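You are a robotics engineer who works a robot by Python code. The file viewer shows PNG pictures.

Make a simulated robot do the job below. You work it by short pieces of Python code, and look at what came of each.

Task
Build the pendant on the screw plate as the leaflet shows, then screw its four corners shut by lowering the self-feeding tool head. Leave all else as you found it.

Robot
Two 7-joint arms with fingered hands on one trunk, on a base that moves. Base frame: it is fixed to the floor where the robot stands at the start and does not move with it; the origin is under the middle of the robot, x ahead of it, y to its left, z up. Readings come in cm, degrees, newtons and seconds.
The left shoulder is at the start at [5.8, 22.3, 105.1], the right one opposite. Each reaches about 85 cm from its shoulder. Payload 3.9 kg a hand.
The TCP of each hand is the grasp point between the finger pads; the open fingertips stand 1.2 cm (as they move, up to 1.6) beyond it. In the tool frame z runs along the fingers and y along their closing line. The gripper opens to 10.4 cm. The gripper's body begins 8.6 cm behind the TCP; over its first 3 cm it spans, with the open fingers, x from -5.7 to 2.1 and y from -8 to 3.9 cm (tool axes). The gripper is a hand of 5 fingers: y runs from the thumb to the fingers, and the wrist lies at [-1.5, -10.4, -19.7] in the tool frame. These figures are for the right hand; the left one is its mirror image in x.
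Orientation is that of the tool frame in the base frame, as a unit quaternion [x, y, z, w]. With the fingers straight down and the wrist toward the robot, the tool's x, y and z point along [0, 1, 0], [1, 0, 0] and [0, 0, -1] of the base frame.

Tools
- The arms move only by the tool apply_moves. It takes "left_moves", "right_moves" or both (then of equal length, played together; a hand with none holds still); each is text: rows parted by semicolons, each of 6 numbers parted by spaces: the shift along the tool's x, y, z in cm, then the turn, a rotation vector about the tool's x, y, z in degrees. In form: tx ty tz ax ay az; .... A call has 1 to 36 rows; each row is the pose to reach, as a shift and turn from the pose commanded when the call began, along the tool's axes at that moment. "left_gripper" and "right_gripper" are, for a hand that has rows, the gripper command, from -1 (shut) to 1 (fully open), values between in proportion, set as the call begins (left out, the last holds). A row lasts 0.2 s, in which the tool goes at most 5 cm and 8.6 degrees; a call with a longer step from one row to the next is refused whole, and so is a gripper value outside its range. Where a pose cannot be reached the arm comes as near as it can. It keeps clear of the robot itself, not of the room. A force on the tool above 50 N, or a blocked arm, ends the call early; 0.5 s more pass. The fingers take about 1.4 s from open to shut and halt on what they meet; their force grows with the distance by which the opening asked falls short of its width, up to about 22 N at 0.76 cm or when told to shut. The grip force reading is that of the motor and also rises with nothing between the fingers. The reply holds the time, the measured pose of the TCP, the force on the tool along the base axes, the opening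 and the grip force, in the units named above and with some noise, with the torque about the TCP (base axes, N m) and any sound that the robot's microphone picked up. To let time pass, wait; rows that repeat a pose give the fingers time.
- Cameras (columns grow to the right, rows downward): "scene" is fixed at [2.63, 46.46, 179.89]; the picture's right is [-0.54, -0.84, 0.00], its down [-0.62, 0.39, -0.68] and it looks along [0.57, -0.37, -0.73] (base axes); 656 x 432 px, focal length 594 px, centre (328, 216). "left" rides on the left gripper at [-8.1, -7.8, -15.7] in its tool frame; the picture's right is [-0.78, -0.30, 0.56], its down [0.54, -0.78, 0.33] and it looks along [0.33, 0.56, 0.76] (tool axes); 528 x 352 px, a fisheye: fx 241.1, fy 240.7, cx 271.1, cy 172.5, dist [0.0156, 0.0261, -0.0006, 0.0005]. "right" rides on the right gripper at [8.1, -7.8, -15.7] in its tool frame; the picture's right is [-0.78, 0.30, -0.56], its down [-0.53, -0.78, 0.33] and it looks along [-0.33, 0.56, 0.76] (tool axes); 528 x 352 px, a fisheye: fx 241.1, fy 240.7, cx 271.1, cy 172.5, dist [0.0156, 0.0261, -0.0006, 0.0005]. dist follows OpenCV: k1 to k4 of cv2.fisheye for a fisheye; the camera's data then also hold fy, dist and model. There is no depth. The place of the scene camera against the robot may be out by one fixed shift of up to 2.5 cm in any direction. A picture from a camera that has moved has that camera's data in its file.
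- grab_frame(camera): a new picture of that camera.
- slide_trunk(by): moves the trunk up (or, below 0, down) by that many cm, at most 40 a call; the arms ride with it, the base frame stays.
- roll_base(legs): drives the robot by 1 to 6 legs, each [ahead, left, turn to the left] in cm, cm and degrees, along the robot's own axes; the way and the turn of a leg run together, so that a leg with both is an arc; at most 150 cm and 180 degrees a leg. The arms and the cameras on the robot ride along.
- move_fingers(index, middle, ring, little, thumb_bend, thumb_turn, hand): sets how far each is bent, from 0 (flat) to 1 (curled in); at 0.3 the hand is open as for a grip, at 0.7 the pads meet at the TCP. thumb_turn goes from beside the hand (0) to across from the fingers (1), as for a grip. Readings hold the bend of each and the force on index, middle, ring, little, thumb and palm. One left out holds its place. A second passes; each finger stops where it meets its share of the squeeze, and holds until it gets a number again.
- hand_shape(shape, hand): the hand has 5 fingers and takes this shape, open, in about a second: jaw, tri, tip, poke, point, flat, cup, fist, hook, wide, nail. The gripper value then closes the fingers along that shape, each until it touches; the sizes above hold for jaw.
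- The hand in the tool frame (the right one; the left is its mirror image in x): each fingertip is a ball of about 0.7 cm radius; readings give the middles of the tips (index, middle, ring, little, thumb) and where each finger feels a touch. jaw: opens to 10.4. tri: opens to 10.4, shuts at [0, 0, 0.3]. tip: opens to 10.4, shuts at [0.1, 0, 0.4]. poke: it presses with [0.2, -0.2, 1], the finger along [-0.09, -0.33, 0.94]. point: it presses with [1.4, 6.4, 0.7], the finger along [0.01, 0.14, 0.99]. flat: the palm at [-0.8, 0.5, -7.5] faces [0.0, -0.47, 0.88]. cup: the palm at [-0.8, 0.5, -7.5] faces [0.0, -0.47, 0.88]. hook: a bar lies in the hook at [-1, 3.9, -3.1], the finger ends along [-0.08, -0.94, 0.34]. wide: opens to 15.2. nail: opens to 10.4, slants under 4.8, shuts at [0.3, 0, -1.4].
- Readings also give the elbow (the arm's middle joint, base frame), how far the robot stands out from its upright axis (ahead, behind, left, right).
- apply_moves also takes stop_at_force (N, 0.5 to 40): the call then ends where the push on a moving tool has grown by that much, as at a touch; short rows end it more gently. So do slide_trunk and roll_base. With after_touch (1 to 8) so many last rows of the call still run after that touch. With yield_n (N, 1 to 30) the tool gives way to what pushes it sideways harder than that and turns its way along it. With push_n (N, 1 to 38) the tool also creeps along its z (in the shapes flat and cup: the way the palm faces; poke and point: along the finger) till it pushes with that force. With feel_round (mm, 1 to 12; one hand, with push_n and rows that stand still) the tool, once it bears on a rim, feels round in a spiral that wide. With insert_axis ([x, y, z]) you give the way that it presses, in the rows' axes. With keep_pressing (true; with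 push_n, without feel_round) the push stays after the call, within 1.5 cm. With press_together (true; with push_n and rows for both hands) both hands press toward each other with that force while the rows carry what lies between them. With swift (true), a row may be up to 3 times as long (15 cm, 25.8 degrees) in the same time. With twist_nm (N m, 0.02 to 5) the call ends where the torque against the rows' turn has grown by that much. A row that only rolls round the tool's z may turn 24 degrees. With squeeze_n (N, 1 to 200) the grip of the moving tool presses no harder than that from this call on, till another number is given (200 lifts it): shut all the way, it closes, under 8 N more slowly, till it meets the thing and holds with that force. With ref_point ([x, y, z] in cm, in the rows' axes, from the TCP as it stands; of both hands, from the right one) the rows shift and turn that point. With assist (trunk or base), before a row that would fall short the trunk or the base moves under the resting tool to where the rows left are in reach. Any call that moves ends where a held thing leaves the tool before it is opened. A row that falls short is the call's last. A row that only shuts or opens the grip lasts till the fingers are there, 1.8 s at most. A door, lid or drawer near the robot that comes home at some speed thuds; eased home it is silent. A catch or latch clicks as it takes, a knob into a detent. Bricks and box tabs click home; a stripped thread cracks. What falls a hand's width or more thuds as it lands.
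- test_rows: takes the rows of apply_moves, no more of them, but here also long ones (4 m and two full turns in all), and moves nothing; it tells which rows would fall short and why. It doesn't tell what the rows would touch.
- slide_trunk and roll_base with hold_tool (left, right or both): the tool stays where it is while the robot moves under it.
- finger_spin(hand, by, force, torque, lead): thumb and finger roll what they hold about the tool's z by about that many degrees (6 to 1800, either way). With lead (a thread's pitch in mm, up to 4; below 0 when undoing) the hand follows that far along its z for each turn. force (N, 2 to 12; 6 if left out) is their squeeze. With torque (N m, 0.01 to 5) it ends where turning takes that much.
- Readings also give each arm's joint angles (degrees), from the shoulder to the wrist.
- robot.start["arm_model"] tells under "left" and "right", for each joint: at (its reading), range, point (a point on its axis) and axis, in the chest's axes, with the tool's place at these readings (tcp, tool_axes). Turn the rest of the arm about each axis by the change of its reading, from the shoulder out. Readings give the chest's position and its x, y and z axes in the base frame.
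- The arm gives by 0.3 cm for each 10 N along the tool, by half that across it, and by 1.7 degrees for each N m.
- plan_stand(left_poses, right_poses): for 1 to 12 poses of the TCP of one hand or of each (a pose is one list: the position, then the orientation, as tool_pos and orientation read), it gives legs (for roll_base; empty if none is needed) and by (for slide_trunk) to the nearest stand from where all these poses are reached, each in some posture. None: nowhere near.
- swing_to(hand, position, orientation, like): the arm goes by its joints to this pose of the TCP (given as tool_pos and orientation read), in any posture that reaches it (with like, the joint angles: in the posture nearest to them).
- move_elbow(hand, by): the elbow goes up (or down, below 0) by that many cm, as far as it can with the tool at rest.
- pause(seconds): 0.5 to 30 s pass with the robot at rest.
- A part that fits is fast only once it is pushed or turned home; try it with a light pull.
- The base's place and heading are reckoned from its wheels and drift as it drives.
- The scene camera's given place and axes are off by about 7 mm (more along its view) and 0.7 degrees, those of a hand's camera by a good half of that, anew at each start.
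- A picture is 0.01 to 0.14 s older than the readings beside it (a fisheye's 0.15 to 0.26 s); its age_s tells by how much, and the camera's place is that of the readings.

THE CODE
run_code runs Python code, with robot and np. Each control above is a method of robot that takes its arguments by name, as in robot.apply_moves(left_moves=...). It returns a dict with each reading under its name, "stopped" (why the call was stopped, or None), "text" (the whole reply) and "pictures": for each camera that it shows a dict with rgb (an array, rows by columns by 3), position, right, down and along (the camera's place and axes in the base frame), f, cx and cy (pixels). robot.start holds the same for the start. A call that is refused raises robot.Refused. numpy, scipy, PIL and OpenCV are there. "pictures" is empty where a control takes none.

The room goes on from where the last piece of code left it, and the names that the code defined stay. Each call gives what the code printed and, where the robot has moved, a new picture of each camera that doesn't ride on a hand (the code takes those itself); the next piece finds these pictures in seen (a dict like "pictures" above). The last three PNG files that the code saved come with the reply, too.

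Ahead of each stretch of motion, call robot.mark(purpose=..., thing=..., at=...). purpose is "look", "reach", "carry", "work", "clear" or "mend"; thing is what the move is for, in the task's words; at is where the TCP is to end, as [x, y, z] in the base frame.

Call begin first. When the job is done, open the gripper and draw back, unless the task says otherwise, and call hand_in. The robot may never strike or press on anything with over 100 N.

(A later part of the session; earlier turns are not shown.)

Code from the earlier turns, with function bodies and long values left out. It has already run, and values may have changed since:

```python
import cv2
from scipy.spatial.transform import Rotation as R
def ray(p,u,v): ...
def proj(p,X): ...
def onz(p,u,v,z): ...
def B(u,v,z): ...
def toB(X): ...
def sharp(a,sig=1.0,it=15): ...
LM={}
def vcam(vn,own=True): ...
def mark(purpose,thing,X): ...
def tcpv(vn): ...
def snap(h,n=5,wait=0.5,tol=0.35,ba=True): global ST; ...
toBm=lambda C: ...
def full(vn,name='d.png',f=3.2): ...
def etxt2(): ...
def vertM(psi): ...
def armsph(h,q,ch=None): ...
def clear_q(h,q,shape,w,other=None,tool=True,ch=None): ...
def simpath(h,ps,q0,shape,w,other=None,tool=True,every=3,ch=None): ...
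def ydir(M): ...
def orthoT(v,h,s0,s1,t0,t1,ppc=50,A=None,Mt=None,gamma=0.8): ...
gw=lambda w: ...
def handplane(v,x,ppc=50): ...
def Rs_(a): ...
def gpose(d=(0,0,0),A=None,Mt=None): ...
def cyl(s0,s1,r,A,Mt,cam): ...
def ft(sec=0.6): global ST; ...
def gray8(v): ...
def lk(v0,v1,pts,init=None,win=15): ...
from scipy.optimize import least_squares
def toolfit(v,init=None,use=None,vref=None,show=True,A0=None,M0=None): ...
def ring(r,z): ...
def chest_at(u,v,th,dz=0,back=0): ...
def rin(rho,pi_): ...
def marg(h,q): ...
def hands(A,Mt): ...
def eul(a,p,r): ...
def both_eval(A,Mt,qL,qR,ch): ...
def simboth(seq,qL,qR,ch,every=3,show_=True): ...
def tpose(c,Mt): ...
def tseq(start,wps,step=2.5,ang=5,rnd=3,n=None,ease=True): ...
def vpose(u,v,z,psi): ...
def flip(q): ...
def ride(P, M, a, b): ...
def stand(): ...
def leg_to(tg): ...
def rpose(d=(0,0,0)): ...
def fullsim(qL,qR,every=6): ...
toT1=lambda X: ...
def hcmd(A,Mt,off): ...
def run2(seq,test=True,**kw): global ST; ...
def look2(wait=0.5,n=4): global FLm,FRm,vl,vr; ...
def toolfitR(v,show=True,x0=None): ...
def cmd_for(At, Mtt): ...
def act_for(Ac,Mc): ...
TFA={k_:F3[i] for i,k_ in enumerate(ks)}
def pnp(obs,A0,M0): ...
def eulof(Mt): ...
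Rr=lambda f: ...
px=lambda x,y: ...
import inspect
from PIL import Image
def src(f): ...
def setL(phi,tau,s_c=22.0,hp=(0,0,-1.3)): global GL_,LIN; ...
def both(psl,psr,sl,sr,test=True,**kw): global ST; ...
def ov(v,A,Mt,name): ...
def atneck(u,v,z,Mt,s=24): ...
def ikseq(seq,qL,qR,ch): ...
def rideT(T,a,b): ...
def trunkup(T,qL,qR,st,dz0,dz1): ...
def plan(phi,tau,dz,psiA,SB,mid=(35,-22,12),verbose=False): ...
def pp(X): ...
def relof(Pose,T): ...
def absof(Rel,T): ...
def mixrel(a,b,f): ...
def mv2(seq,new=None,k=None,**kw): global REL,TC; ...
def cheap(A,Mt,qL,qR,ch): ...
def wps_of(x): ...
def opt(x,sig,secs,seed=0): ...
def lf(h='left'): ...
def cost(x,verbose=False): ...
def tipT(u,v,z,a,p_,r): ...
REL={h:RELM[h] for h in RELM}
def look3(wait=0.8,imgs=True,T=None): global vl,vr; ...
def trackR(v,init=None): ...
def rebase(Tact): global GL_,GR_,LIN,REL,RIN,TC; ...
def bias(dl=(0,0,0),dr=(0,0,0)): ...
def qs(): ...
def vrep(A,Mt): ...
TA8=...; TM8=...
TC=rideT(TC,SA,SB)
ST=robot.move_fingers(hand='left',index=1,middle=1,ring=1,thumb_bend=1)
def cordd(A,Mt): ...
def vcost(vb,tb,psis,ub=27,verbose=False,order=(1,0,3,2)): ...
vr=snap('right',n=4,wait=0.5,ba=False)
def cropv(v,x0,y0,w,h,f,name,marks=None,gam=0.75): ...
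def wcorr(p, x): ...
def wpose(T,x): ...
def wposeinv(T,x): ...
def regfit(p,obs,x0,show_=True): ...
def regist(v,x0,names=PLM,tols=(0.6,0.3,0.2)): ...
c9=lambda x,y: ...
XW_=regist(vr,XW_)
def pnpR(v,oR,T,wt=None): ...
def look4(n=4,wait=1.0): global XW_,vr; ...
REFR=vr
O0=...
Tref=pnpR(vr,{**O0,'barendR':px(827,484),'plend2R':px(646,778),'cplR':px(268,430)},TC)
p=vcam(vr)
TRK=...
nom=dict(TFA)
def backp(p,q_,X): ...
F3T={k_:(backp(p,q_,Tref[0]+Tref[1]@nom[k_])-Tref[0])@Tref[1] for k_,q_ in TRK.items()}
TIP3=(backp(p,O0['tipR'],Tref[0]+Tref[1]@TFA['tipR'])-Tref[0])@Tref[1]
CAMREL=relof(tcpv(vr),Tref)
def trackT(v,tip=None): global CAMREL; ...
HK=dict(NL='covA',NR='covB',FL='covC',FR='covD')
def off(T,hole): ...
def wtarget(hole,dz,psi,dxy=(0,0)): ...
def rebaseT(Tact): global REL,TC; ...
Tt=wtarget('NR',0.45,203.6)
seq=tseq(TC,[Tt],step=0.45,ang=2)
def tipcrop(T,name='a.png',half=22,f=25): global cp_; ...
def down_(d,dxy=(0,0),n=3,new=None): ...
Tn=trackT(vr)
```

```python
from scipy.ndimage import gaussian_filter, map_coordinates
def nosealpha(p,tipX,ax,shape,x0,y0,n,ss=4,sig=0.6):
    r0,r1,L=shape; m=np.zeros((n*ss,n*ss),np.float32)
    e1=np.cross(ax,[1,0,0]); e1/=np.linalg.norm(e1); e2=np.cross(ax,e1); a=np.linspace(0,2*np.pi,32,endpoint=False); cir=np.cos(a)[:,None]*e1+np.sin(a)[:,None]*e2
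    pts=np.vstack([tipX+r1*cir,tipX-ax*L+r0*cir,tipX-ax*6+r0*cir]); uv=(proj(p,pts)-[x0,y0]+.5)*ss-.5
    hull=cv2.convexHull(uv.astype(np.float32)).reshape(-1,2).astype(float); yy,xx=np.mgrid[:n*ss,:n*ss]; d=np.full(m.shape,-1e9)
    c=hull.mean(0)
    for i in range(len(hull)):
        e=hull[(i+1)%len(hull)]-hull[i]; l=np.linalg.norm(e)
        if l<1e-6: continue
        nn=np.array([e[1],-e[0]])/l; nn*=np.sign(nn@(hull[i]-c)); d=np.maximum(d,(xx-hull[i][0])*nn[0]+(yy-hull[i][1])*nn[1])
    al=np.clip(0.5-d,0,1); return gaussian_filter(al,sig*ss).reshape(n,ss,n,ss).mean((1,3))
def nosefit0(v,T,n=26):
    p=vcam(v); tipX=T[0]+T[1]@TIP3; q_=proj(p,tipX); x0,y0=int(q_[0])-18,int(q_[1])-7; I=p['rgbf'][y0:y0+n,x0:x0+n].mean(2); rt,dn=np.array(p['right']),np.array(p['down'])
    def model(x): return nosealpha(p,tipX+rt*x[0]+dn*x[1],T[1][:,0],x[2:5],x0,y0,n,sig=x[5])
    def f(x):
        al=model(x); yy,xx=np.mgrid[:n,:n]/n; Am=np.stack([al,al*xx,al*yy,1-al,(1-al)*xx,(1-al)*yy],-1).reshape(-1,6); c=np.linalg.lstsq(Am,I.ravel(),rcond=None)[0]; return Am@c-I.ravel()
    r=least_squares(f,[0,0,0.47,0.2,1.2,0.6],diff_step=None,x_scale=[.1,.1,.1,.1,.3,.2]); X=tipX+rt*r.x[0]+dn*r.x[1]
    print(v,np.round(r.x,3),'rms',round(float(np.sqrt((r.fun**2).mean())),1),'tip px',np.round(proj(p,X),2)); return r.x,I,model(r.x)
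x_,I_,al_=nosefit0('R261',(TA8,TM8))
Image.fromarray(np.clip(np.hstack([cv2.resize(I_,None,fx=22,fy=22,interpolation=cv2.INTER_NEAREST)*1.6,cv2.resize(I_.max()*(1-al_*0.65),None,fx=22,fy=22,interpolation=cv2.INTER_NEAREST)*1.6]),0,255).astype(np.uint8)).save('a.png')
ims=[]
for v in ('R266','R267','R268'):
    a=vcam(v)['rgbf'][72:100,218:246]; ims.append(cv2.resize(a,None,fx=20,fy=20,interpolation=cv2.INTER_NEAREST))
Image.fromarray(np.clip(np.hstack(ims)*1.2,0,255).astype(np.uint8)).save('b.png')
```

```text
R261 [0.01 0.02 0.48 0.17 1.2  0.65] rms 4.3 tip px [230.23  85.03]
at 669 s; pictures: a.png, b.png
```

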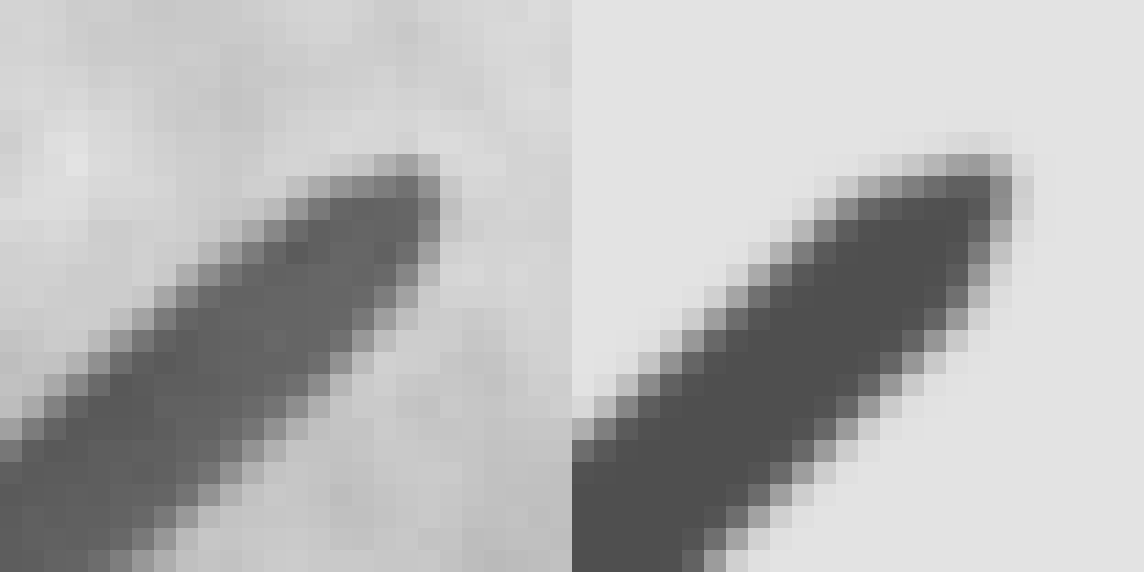

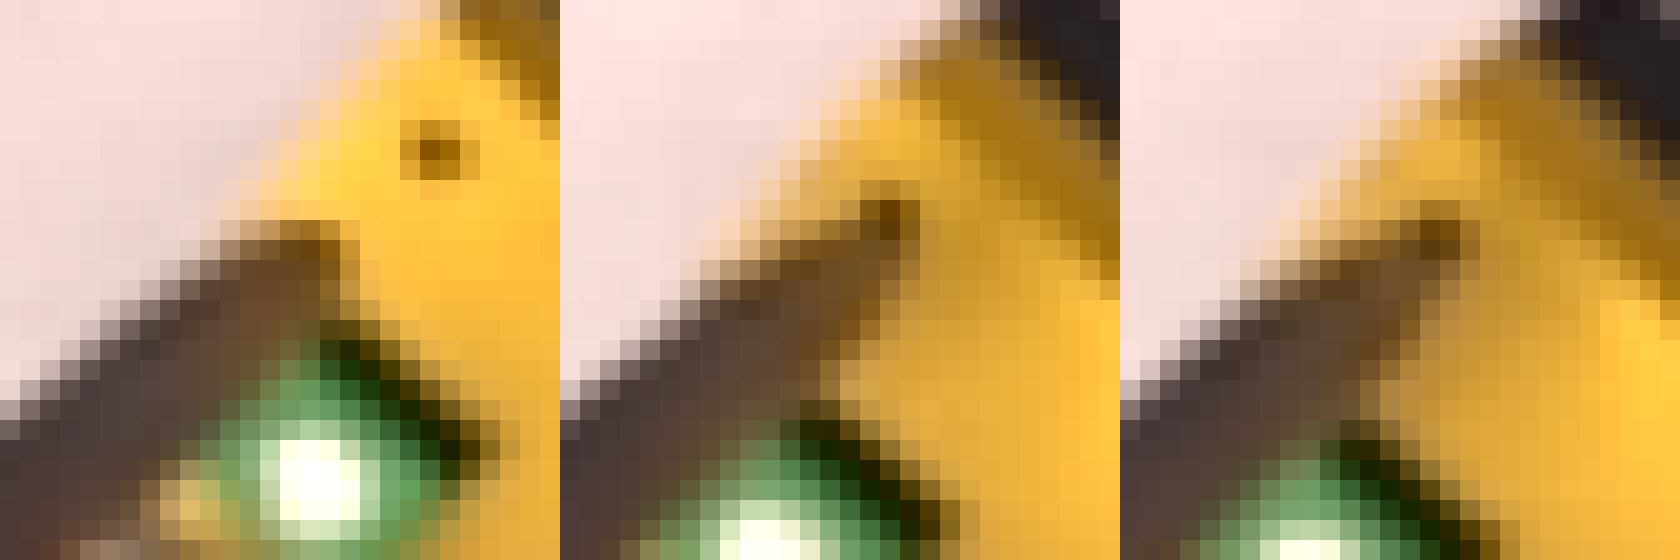

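```python
NS=(0.48,0.17,1.2); XWS={}
def nosefit(v,xw,q0,hole,ax,depth,name=None,n=22):
    p=vcam(v); pw=wcorr(p,xw); x0,y0=int(q0[0])-13,int(q0[1])-8; I=p['rgbf'][y0:y0+n,x0:x0+n]@[0.3,0.59,0.11]; ss=4
    yy,xx=(np.mgrid[:n*ss,:n*ss]+.5)/ss-.5
    # where each sub-pixel meets the cover's top
    g=[[onz(pw,x0+a,y0+b,91.95) for a in (0,n/2,n)] for b in (0,n/2,n)]; Gm=toBm(np.array(g).reshape(-1,3)); ab=np.array([(a,b) for b in (0,n/2,n) for a in (0,n/2,n)])
    ph=lambda a,b:np.stack([a*0+1,a,b,a*a,a*b,b*b],-1); cf=np.linalg.lstsq(ph(ab[:,0],ab[:,1]),Gm,rcond=None)[0]; UV=ph(xx,yy)@cf
    H=toB(LM[HK[hole]]['X']); dd=np.hypot(UV[...,0]-H[0],UV[...,1]-H[1]); bl=lambda a,s=0.65:gaussian_filter(a.astype(float),s*ss).reshape(n,ss,n,ss).mean((1,3))
    hd=bl(dd<0.16); vv_=UV[...,1]-(UV[...,0]-83.27)*0.006
    top=(UV[...,0]>82.55)&(UV[...,0]<100.0)&(vv_>4.78)&(vv_<10.62); plate=~top
    rt,dn=np.array(p['right']),np.array(p['down']); d=ray(p,*q0); X0=p['position']+d/np.linalg.norm(d)*depth
    al0=nosealpha(p,X0,ax,NS,x0,y0,n); Y,Xx=np.mgrid[:n,:n]; near=np.hypot(Xx+x0-q0[0],Y+y0-q0[1])<7.5
    rgb=p['rgbf'][y0:y0+n,x0:x0+n]; pl=bl(plate)
    key=(UV[...,0]>84.3)&(UV[...,0]<98.6)&(vv_>5.55)&(vv_<9.85); w=near*(bl(key)<0.3)*np.where(pl>0.2,0.35,1)
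    def f(x):
        al=nosealpha(p,X0+rt*x[0]+dn*x[1],ax,NS,x0,y0,n,sig=0.65); b=(1-al)*(1-hd*x[2])*(1-pl); rr=np.hypot(Xx+x0-q0[0],Y+y0-q0[1])/n
        Am=np.stack([al,b,b*Xx/n,b*Y/n,b*rr,(1-al)*pl],-1).reshape(-1,6)*w.reshape(-1,1); y=(I*w).ravel(); c=np.linalg.lstsq(Am,y,rcond=None)[0]; f.fit=(Am@c).reshape(n,n); return np.r_[Am@c-y,(x[2]-0.85)*40]
    r=least_squares(f,[0,0,0.85],loss='soft_l1',f_scale=5,x_scale=0.1); X=X0+rt*r.x[0]+dn*r.x[1]; q_=proj(p,X); f(r.x)
    print(v,'tip px',np.round(q_,2),'hole px',np.round(proj(pw,LM[HK[hole]]['X']),2),'rms',round(float(np.sqrt((r.fun**2).sum()/(w>0).sum())),1),'on cover plane',toB(onz(pw,*q_,91.95)-LM[HK[hole]]['X'])[:2])
    if name: Image.fromarray(np.clip(np.hstack([cv2.resize(a,None,fx=24,fy=24,interpolation=cv2.INTER_NEAREST) for a in (I*w,f.fit)])*1.4,0,255).astype(np.uint8)).save(name)
    return q_
xw0=XW_.copy()
for v,nm in (('R266','a.png'),('R267','b.png'),('R268','c.png')):
    XWS[v]=regist(v,xw0); nosefit(v,XWS[v],np.array([233.0,84.1]),'NR',np.array([0,0,-1.]),32.6,nm)
```

```text
reg {'covA': 0.2, 'covB': 0.08, 'covC': 0.19, 'cNL': 0.3, 'cNR': 0.05, 'cFR': 0.2, 'cFL': 0.07} x [-0.12  0.48  0.04] [0.03 0.23 0.21]
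R266 tip px [233.85  83.91] hole px [239.29  79.13] rms 4.2 on cover plane [ 1.19 -0.11]
reg {'covA': 0.21, 'covC': 0.12, 'cNL': 0.32, 'cNR': 0.05, 'cFR': 0.1, 'cFL': 0.17} x [-0.12  0.61 -0.02] [-0.11  0.23  0.18]
R267 tip px [233.   84.1] hole px [234.05  82.26] rms 5.9 on cover plane [0.33 0.06]
reg {'covA': 0.05, 'covC': 0.29, 'cNR': 0.02, 'cFR': 0.06, 'cFL': 0.18} x [0.05 0.54 0.02] [-0.11  0.03  0.21]
R268 tip px [233.   84.1] hole px [233.27  83.36] rms 6.8 on cover plane [0.11 0.04]
at 669 s; pictures: a.png, b.png, c.png
```

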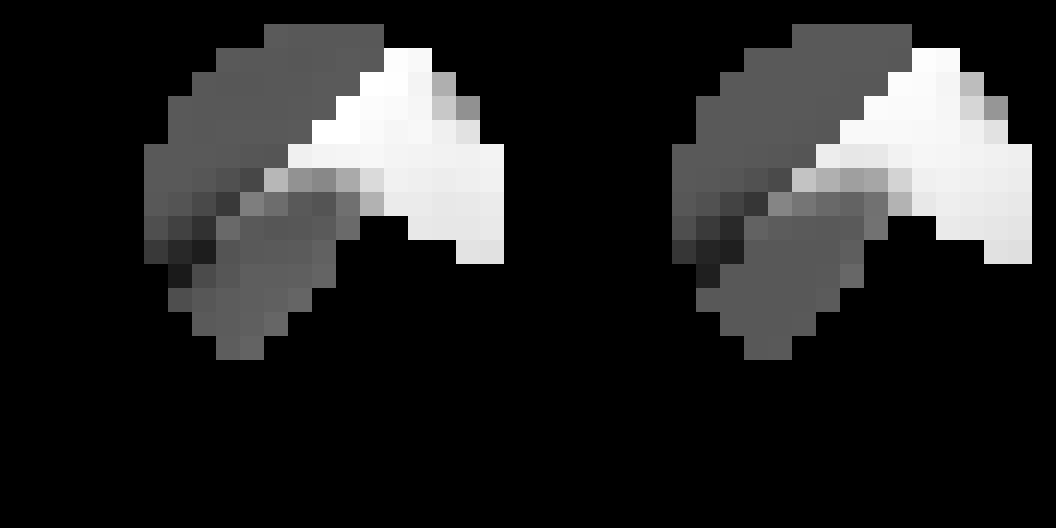

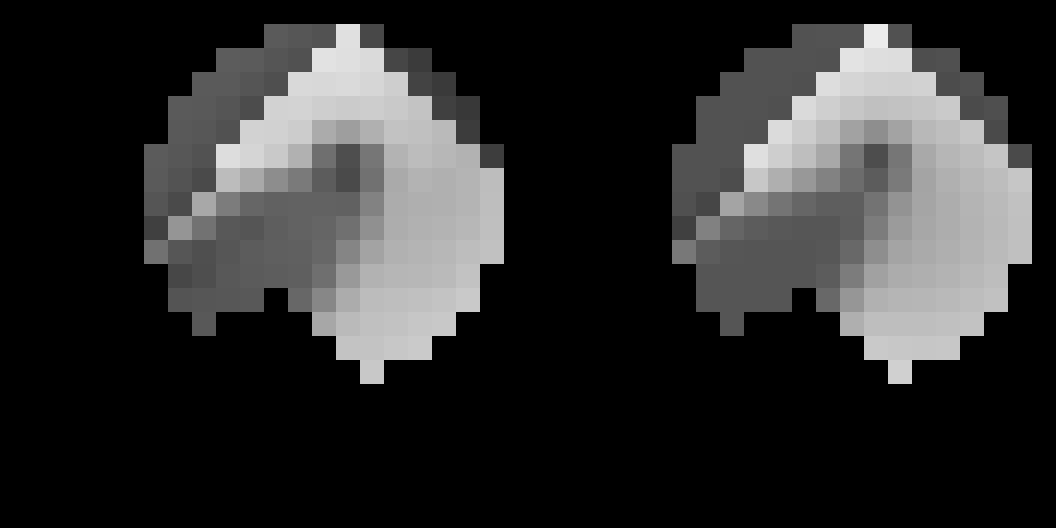

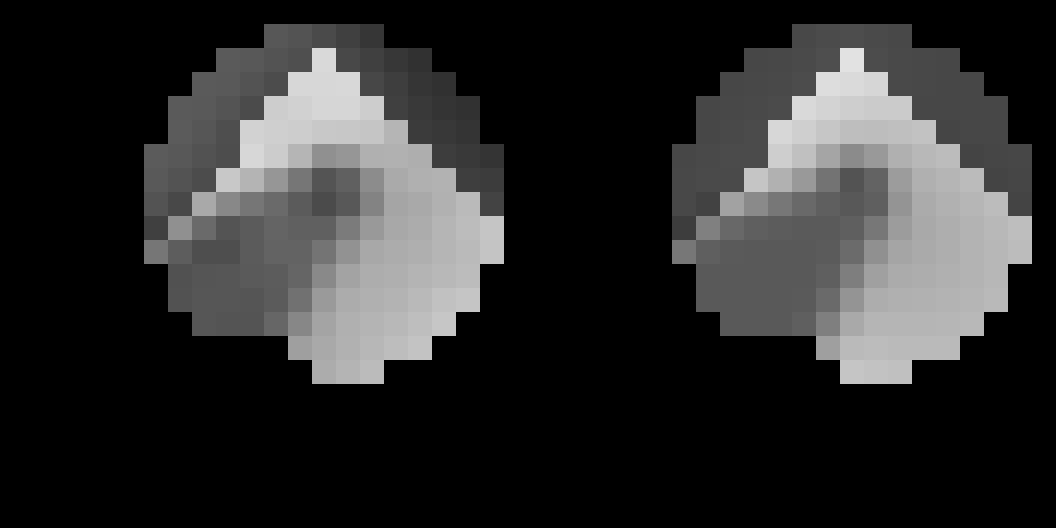

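```python
import re
s_=inspect.getsource(nosefit).replace("r=least_squares(f,[0,0,0.85],loss='soft_l1',f_scale=5,x_scale=0.1);","r=least_squares(lambda y:f(y-1),[1,1,1.85],loss='soft_l1',f_scale=5,x_scale=0.1,diff_step=0.01); r.x=r.x-1;")
exec(s_)
for v,nm in (('R266','a.png'),('R267','b.png'),('R268','c.png')):
    nosefit(v,XWS[v],np.array([233.0,84.1]),'NR',np.array([0,0,-1.]),32.6,nm if v=='R268' else None)
```

```text
R266 tip px [233.85  83.79] hole px [239.29  79.13] rms 3.9 on cover plane [ 1.18 -0.12]
R267 tip px [233.75  83.59] hole px [234.05  82.26] rms 5.0 on cover plane [0.19 0.09]
R268 tip px [232.76  84.27] hole px [233.27  83.36] rms 6.8 on cover plane [0.16 0.03]
at 669 s; pictures: c.png
```

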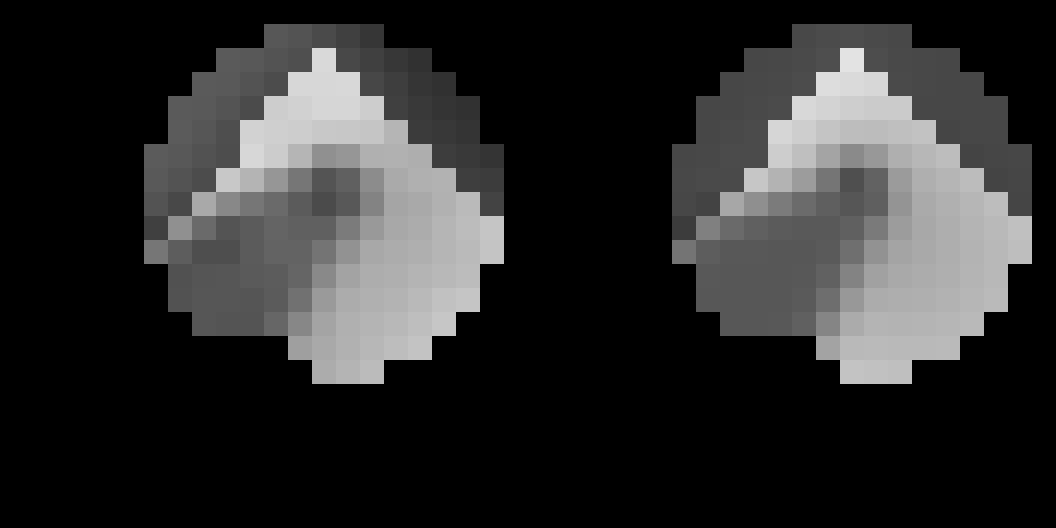

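```python
def load_(): 
    FL=np.array(ST.get('left_mean force',ST['left_contact_force'])); FR=np.array(ST.get('right_mean force',ST['right_contact_force']))
    print('t',ST['time'],'FL',toB(FL),'FR',toB(FR),'push',round(34.8+FL[2]+FR[2],1),'z',ST['left_tool_pos'][2],ST['right_tool_pos'][2]); etxt2()
down_(0.6,(-0.08,0),n=3,new=bias(dr=(0.15,0,0)))
for i in range(3): ST=robot.pause(seconds=1.0); load_()
print([k for k in ST if not k.startswith(('left','right'))])
```

```text
left t 669.7 B [ 87.78   6.39 133.52] yaw -72.6 zax [ 0.94  0.3  -0.19] F [ 0.95 -2.16 -5.4 ] T [ 0.8  -0.08  0.11] w 0.0 gf 18.4 ff [0.0, 0.8, 7.1, 9.9, 19.1, 0.0]
   q [114.6, 9.9, -89.1, 86.3, 36.7, -64.8, -6.4] elbow [ 60.22  39.82 135.2 ] tips [-0.59, -0.24, -0.67] [-0.21, -0.98, 0.29] stopped: None
right t 669.7 B [ 79.4   15.15 107.41] yaw -136.6 zax [ 0.99  0.05 -0.15] F [ -1.57   3.94 -18.3 ] T [-0.35 -0.27 -0.06] w 6.28 gf 29.3 ff [16.1, 7.0, 5.5, 10.5, 19.6, 0.0]
   q [84.2, 11.9, -85.6, 105.9, -140.4, 94.4, 77.5] elbow [ 57.92 -13.01 118.53] tips [0.36, 4.2, 0.41] [0.24, -3.6, 0.31] stopped: None
sth FL [5.4 2.3 0. ] FR [18.3 -4.3 -0.1] TL [-0.11  0.39 -0.71] TR [0.06 0.11 0.43]
t 670.7 FL [ 1.34 -2.22 -5.42] FR [ -1.57   4.16 -19.71] push 9.7 z 133.62 107.4
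[]
t 671.7 FL [ 1.29 -2.26 -5.69] FR [ -1.97   4.24 -19.28] push 9.8 z 133.62 107.4
[]
t 672.7 FL [ 1.44 -2.03 -5.4 ] FR [ -1.67   4.23 -19.35] push 10.0 z 133.62 107.4
[]
['stopped', 'text', 'time', 'trunk travel left (down, up)', 'robot x, y, heading', 'stands out', 'chest position', 'chest axes', 'pictures']
at 673 s; pictures: scene
```

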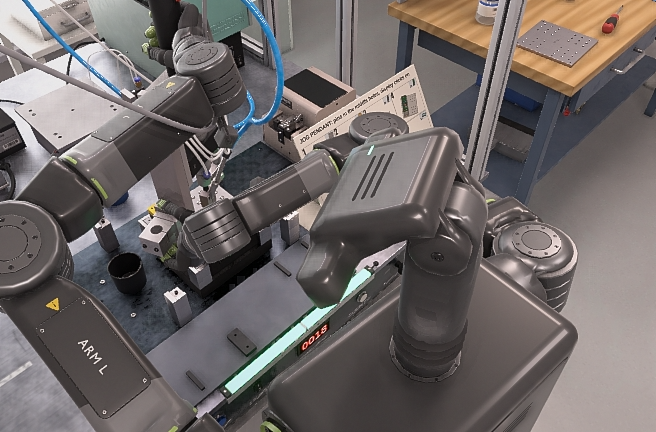

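```python
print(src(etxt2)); print([l for l in ST['text'].split('\n') if not l.startswith(('left_','right_'))])
look4(n=3,wait=0.5); Tn=trackT(vr); off(Tn,'NR'); tipcrop(Tn); full(vr,'b.png'); load_()
sp_=robot.grab_frame(camera='scene'); sp_=sp_['pictures']['scene'] if 'pictures' in sp_ else sp_
Image.fromarray(sp_['rgb']).crop((200,250,400,420)).resize((1000,850),Image.LANCZOS).save('c.png')
```

```text
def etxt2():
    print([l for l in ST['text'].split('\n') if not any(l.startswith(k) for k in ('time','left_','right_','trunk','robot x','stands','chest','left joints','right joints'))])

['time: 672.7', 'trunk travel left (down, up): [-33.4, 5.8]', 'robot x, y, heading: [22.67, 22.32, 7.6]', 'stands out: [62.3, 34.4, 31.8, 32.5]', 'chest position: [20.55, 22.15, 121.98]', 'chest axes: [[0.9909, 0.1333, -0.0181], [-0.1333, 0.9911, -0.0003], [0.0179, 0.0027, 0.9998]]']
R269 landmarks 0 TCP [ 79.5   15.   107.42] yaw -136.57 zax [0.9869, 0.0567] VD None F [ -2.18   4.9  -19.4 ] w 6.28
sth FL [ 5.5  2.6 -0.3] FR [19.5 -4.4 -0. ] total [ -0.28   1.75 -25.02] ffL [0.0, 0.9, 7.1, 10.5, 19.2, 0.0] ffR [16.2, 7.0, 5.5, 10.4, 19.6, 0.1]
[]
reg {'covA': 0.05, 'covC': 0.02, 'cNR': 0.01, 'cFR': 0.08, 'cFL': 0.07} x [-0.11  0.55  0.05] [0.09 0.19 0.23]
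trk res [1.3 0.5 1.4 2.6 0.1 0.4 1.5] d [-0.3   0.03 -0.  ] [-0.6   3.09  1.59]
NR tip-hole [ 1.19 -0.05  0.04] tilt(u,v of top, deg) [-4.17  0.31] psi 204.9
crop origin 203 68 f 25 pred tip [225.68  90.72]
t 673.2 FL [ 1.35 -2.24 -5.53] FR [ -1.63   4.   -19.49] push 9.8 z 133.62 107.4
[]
at 673 s; pictures: scene, a.png, b.png, c.png
```

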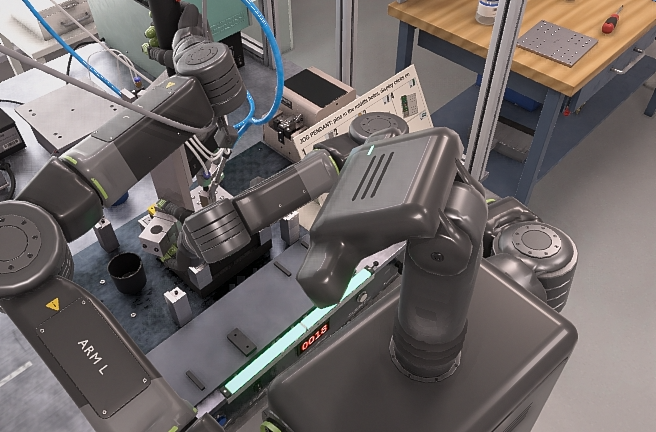

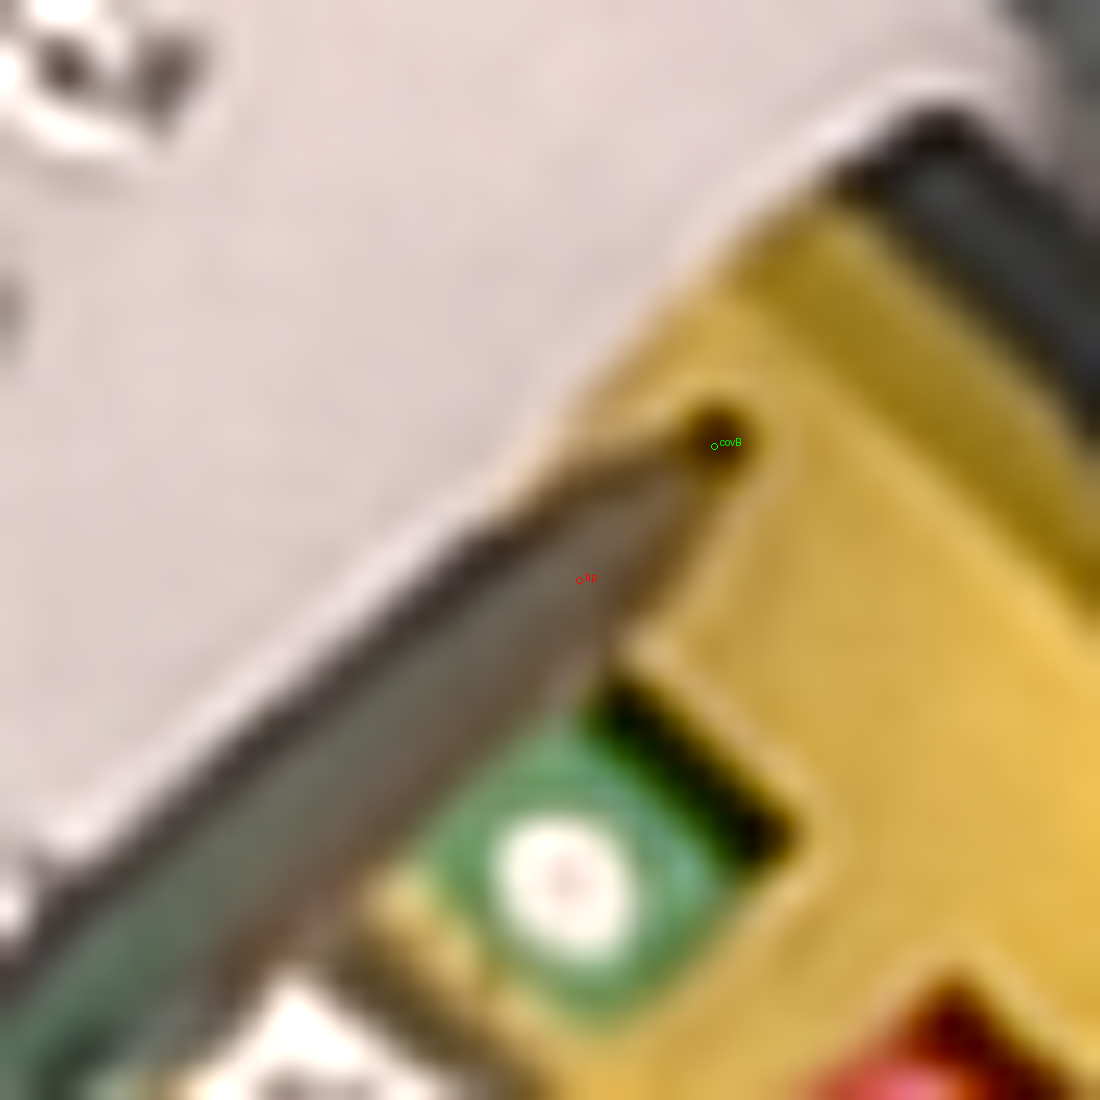

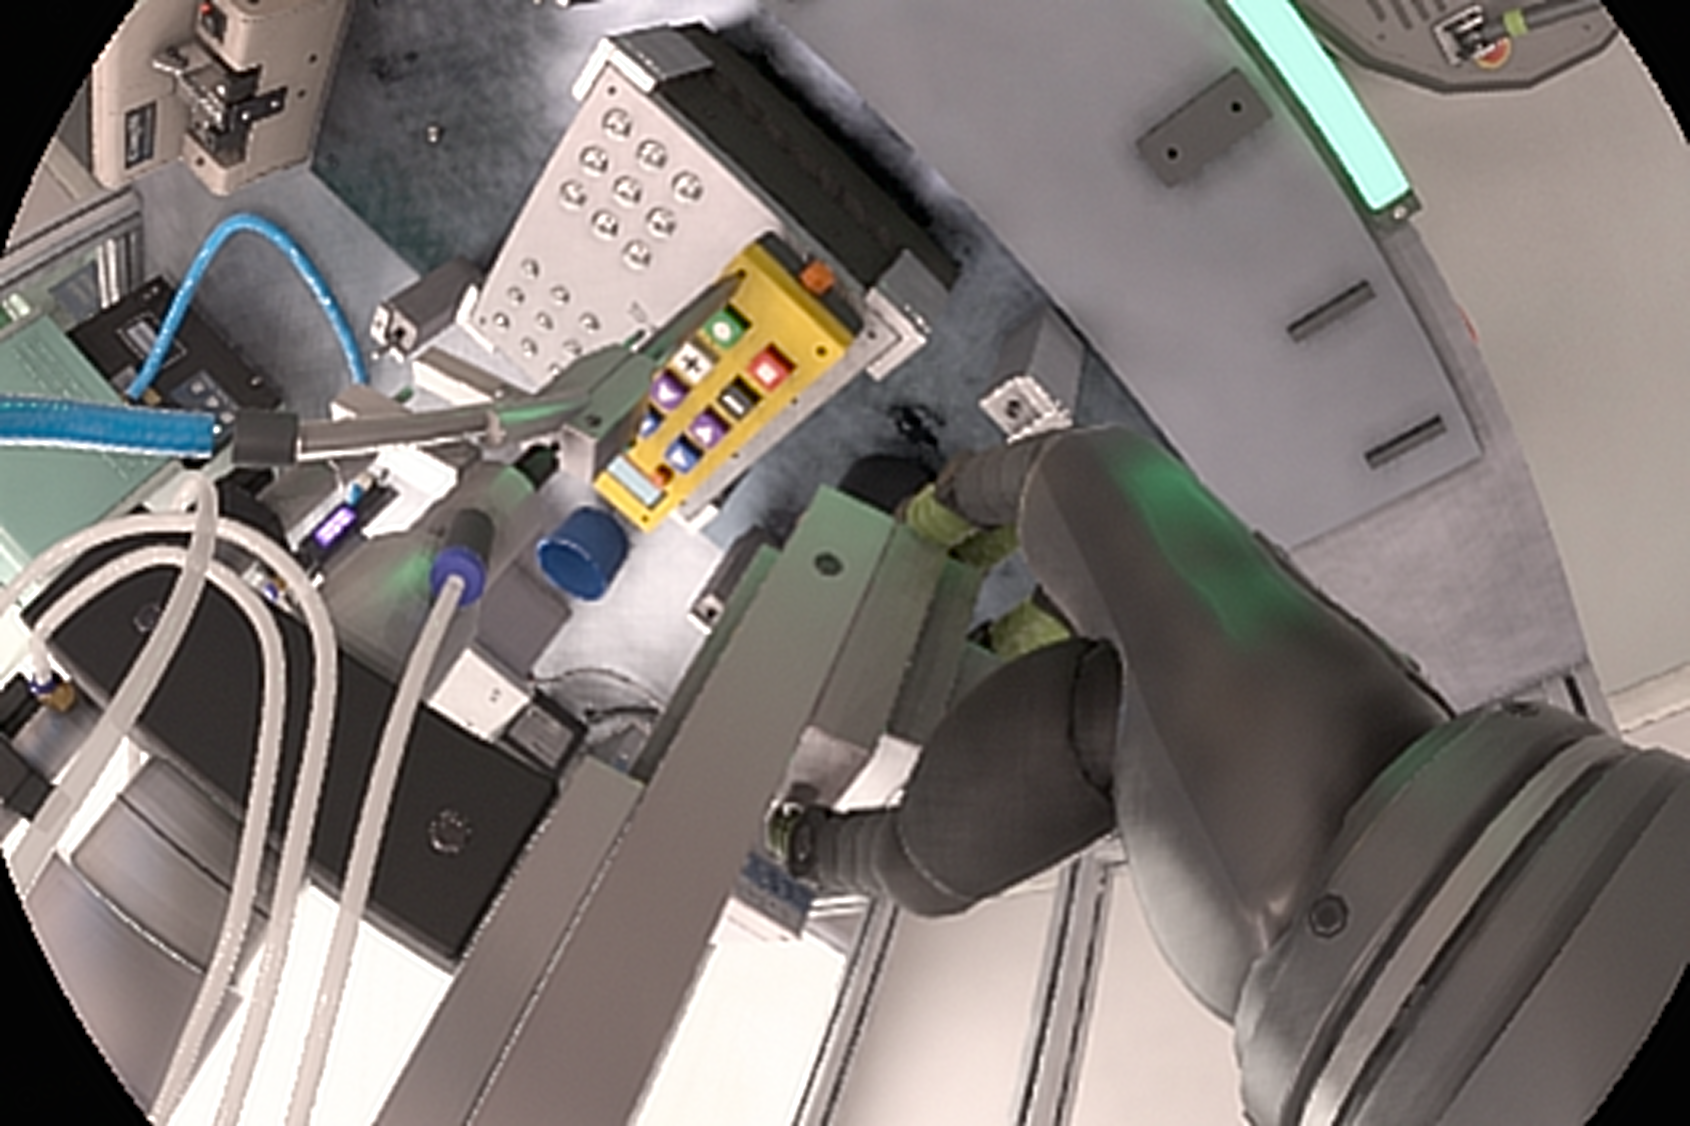

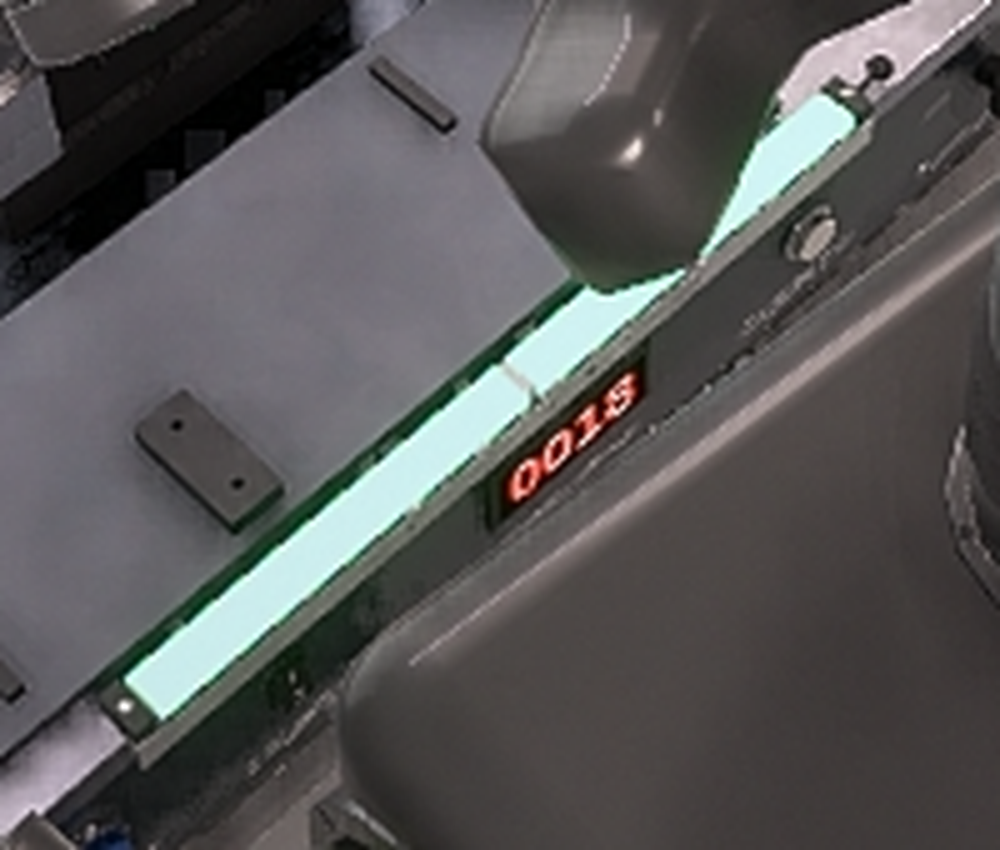

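```python
XWS[vr]=XW_.copy(); nosefit(vr,XW_,cp_(685,475),'NR',np.array([0,0,-1.]),32.1,'c.png')
ims=[]
for v in ('R266','R269'):
    a=vcam(v)['rgbf'][85:185,120:220]; ims.append(cv2.resize(sharp(a,0.8,10),None,fx=8,fy=8,interpolation=cv2.INTER_CUBIC))
Image.fromarray((np.clip(np.hstack(ims)/255,0,1)**0.75*255).astype(np.uint8)).save('a.png')
cropv('R246',70,60,170,130,9,'b.png')
```

```text
R269 tip px [230.52  85.97] hole px [231.08  85.35] rms 5.0 on cover plane [ 0.13 -0.  ]
at 673 s; pictures: c.png, a.png, b.png
```

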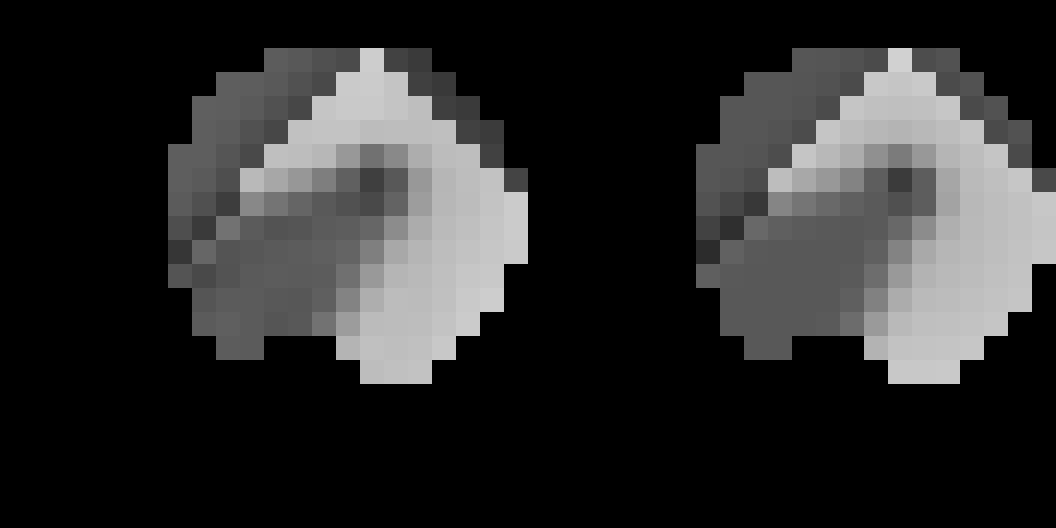

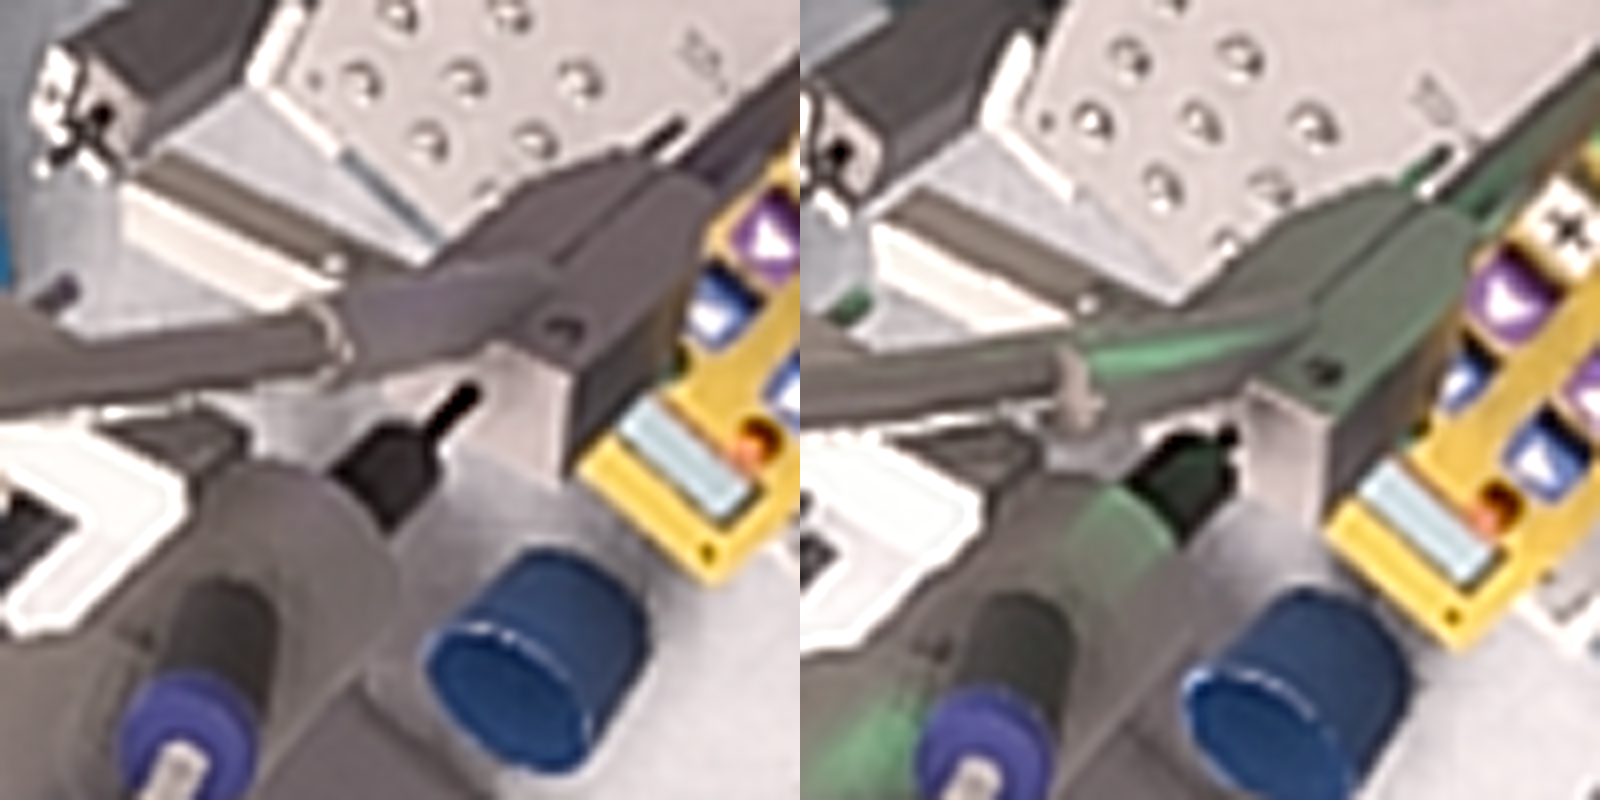

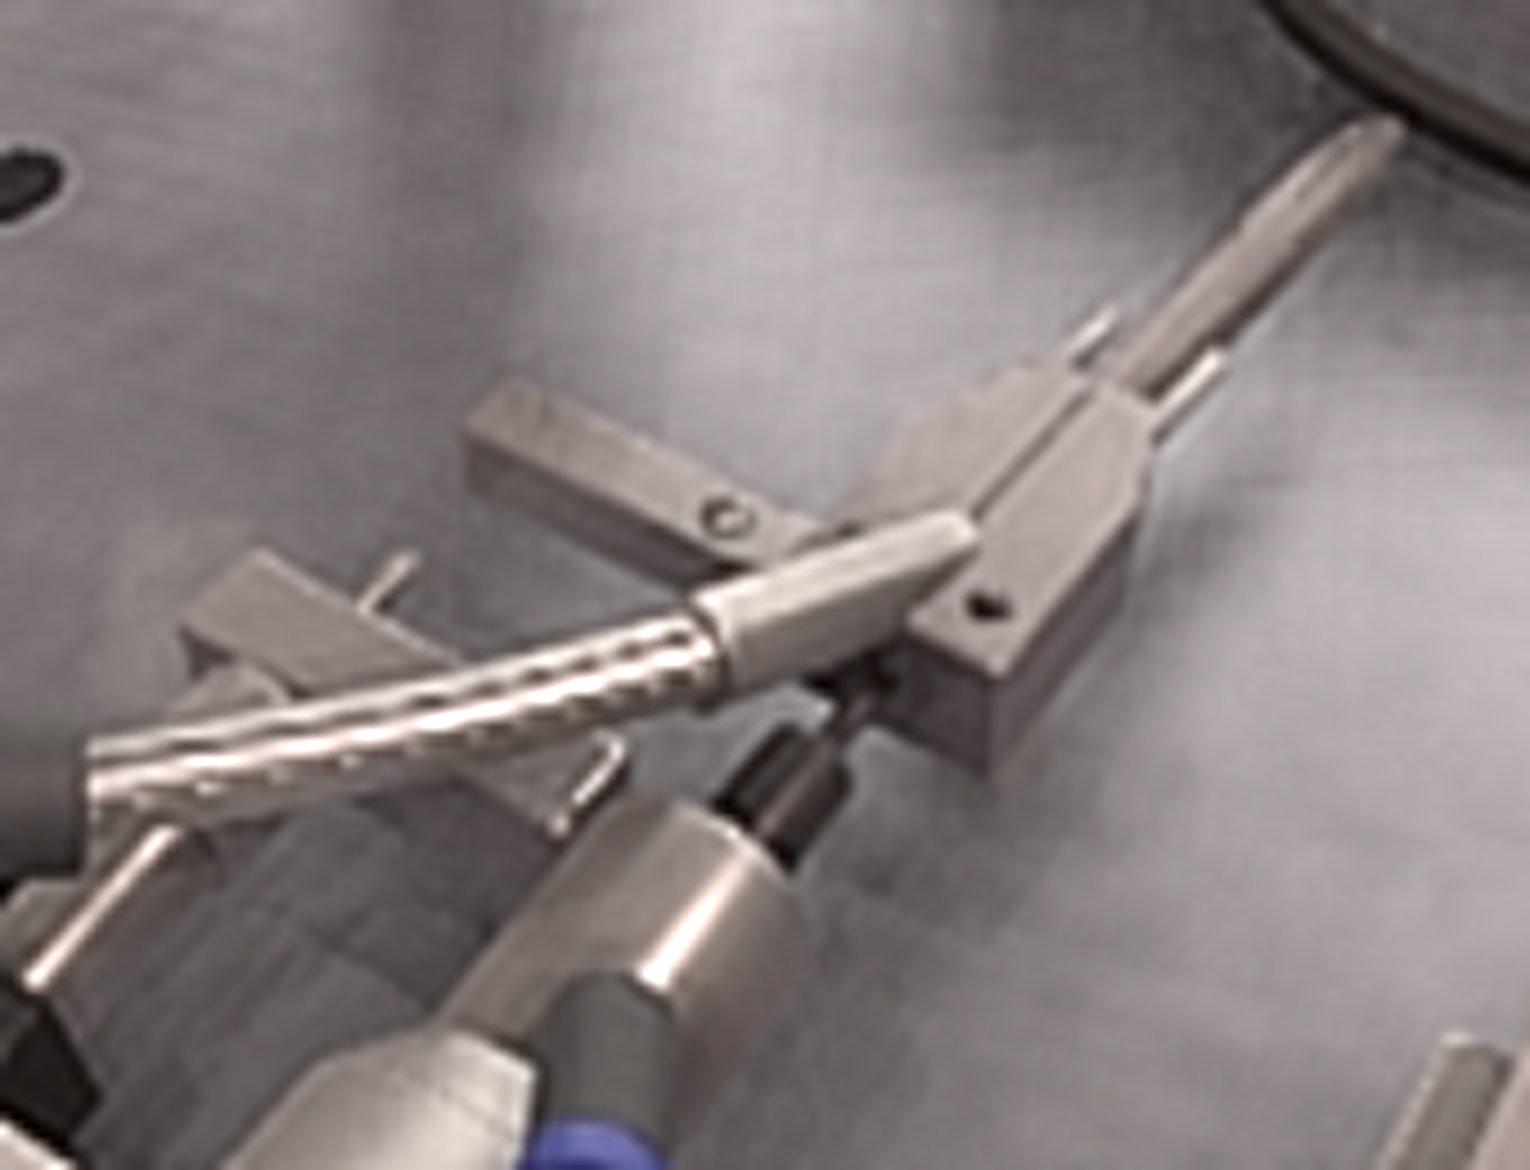

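```python
def counter(name='c.png'):
    sp_=robot.grab_frame(camera='scene'); sp_=sp_['pictures']['scene'] if 'pictures' in sp_ else sp_
    Image.fromarray(sp_['rgb']).crop((260,300,360,370)).resize((700,490),Image.LANCZOS).save(name); print('bar',sp_['rgb'][365:369,262:266].reshape(-1,3).mean(0).round())
down_(0.8,(-0.04,0),n=4,new=bias(dr=(0.1,0,0))); etxt2()
for i in range(2): ST=robot.pause(seconds=1.0); load_()
counter(); vr=snap('right',n=2,wait=0,ba=False); cropv(vr,120,60,140,125,9,'a.png')
```

```text
left t 674.5 B [ 87.66   6.33 132.91] yaw -72.7 zax [ 0.94  0.3  -0.19] F [ 0.54 -1.25 -2.2 ] T [0.82 0.01 0.  ] w 0.0 gf 18.9 ff [0.0, 0.9, 7.0, 10.3, 20.1, 0.0]
   q [114.2, 10.1, -89.9, 86.9, 36.0, -64.6, -5.2] elbow [ 60.48  40.13 134.99] tips [-0.59, -0.24, -0.67] [-0.21, -0.98, 0.29] stopped: None
right t 674.5 B [ 79.53  15.07 106.77] yaw -137.1 zax [ 0.99  0.05 -0.15] F [ -2.16   4.07 -16.9 ] T [-0.3  -0.33 -0.03] w 6.28 gf 29.6 ff [16.0, 6.8, 5.2, 10.0, 21.3, 0.0]
   q [83.5, 11.8, -86.2, 105.5, -141.2, 93.8, 77.8] elbow [ 58.15 -13.14 118.13] tips [0.36, 4.2, 0.41] [0.24, -3.6, 0.31] stopped: None
sth FL [2.2 1.4 0. ] FR [16.9 -4.6  0.4] TL [ 0.    0.32 -0.76] TR [0.03 0.19 0.41]
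[]
t 675.6 FL [ 1.21 -1.18 -1.82] FR [ -2.16   3.77 -16.3 ] push 16.7 z 132.88 106.76
[]
t 676.6 FL [ 1.27 -1.25 -0.89] FR [ -2.21   4.17 -16.46] push 17.4 z 132.88 106.77
[]
bar [145. 182. 168.]
R270 landmarks 0 TCP [ 79.49  14.94 106.83] yaw -136.87 zax [0.987, 0.0499] VD None F [ -1.35   4.92 -16.2 ] w 6.27
at 677 s; pictures: scene, c.png, a.png
```

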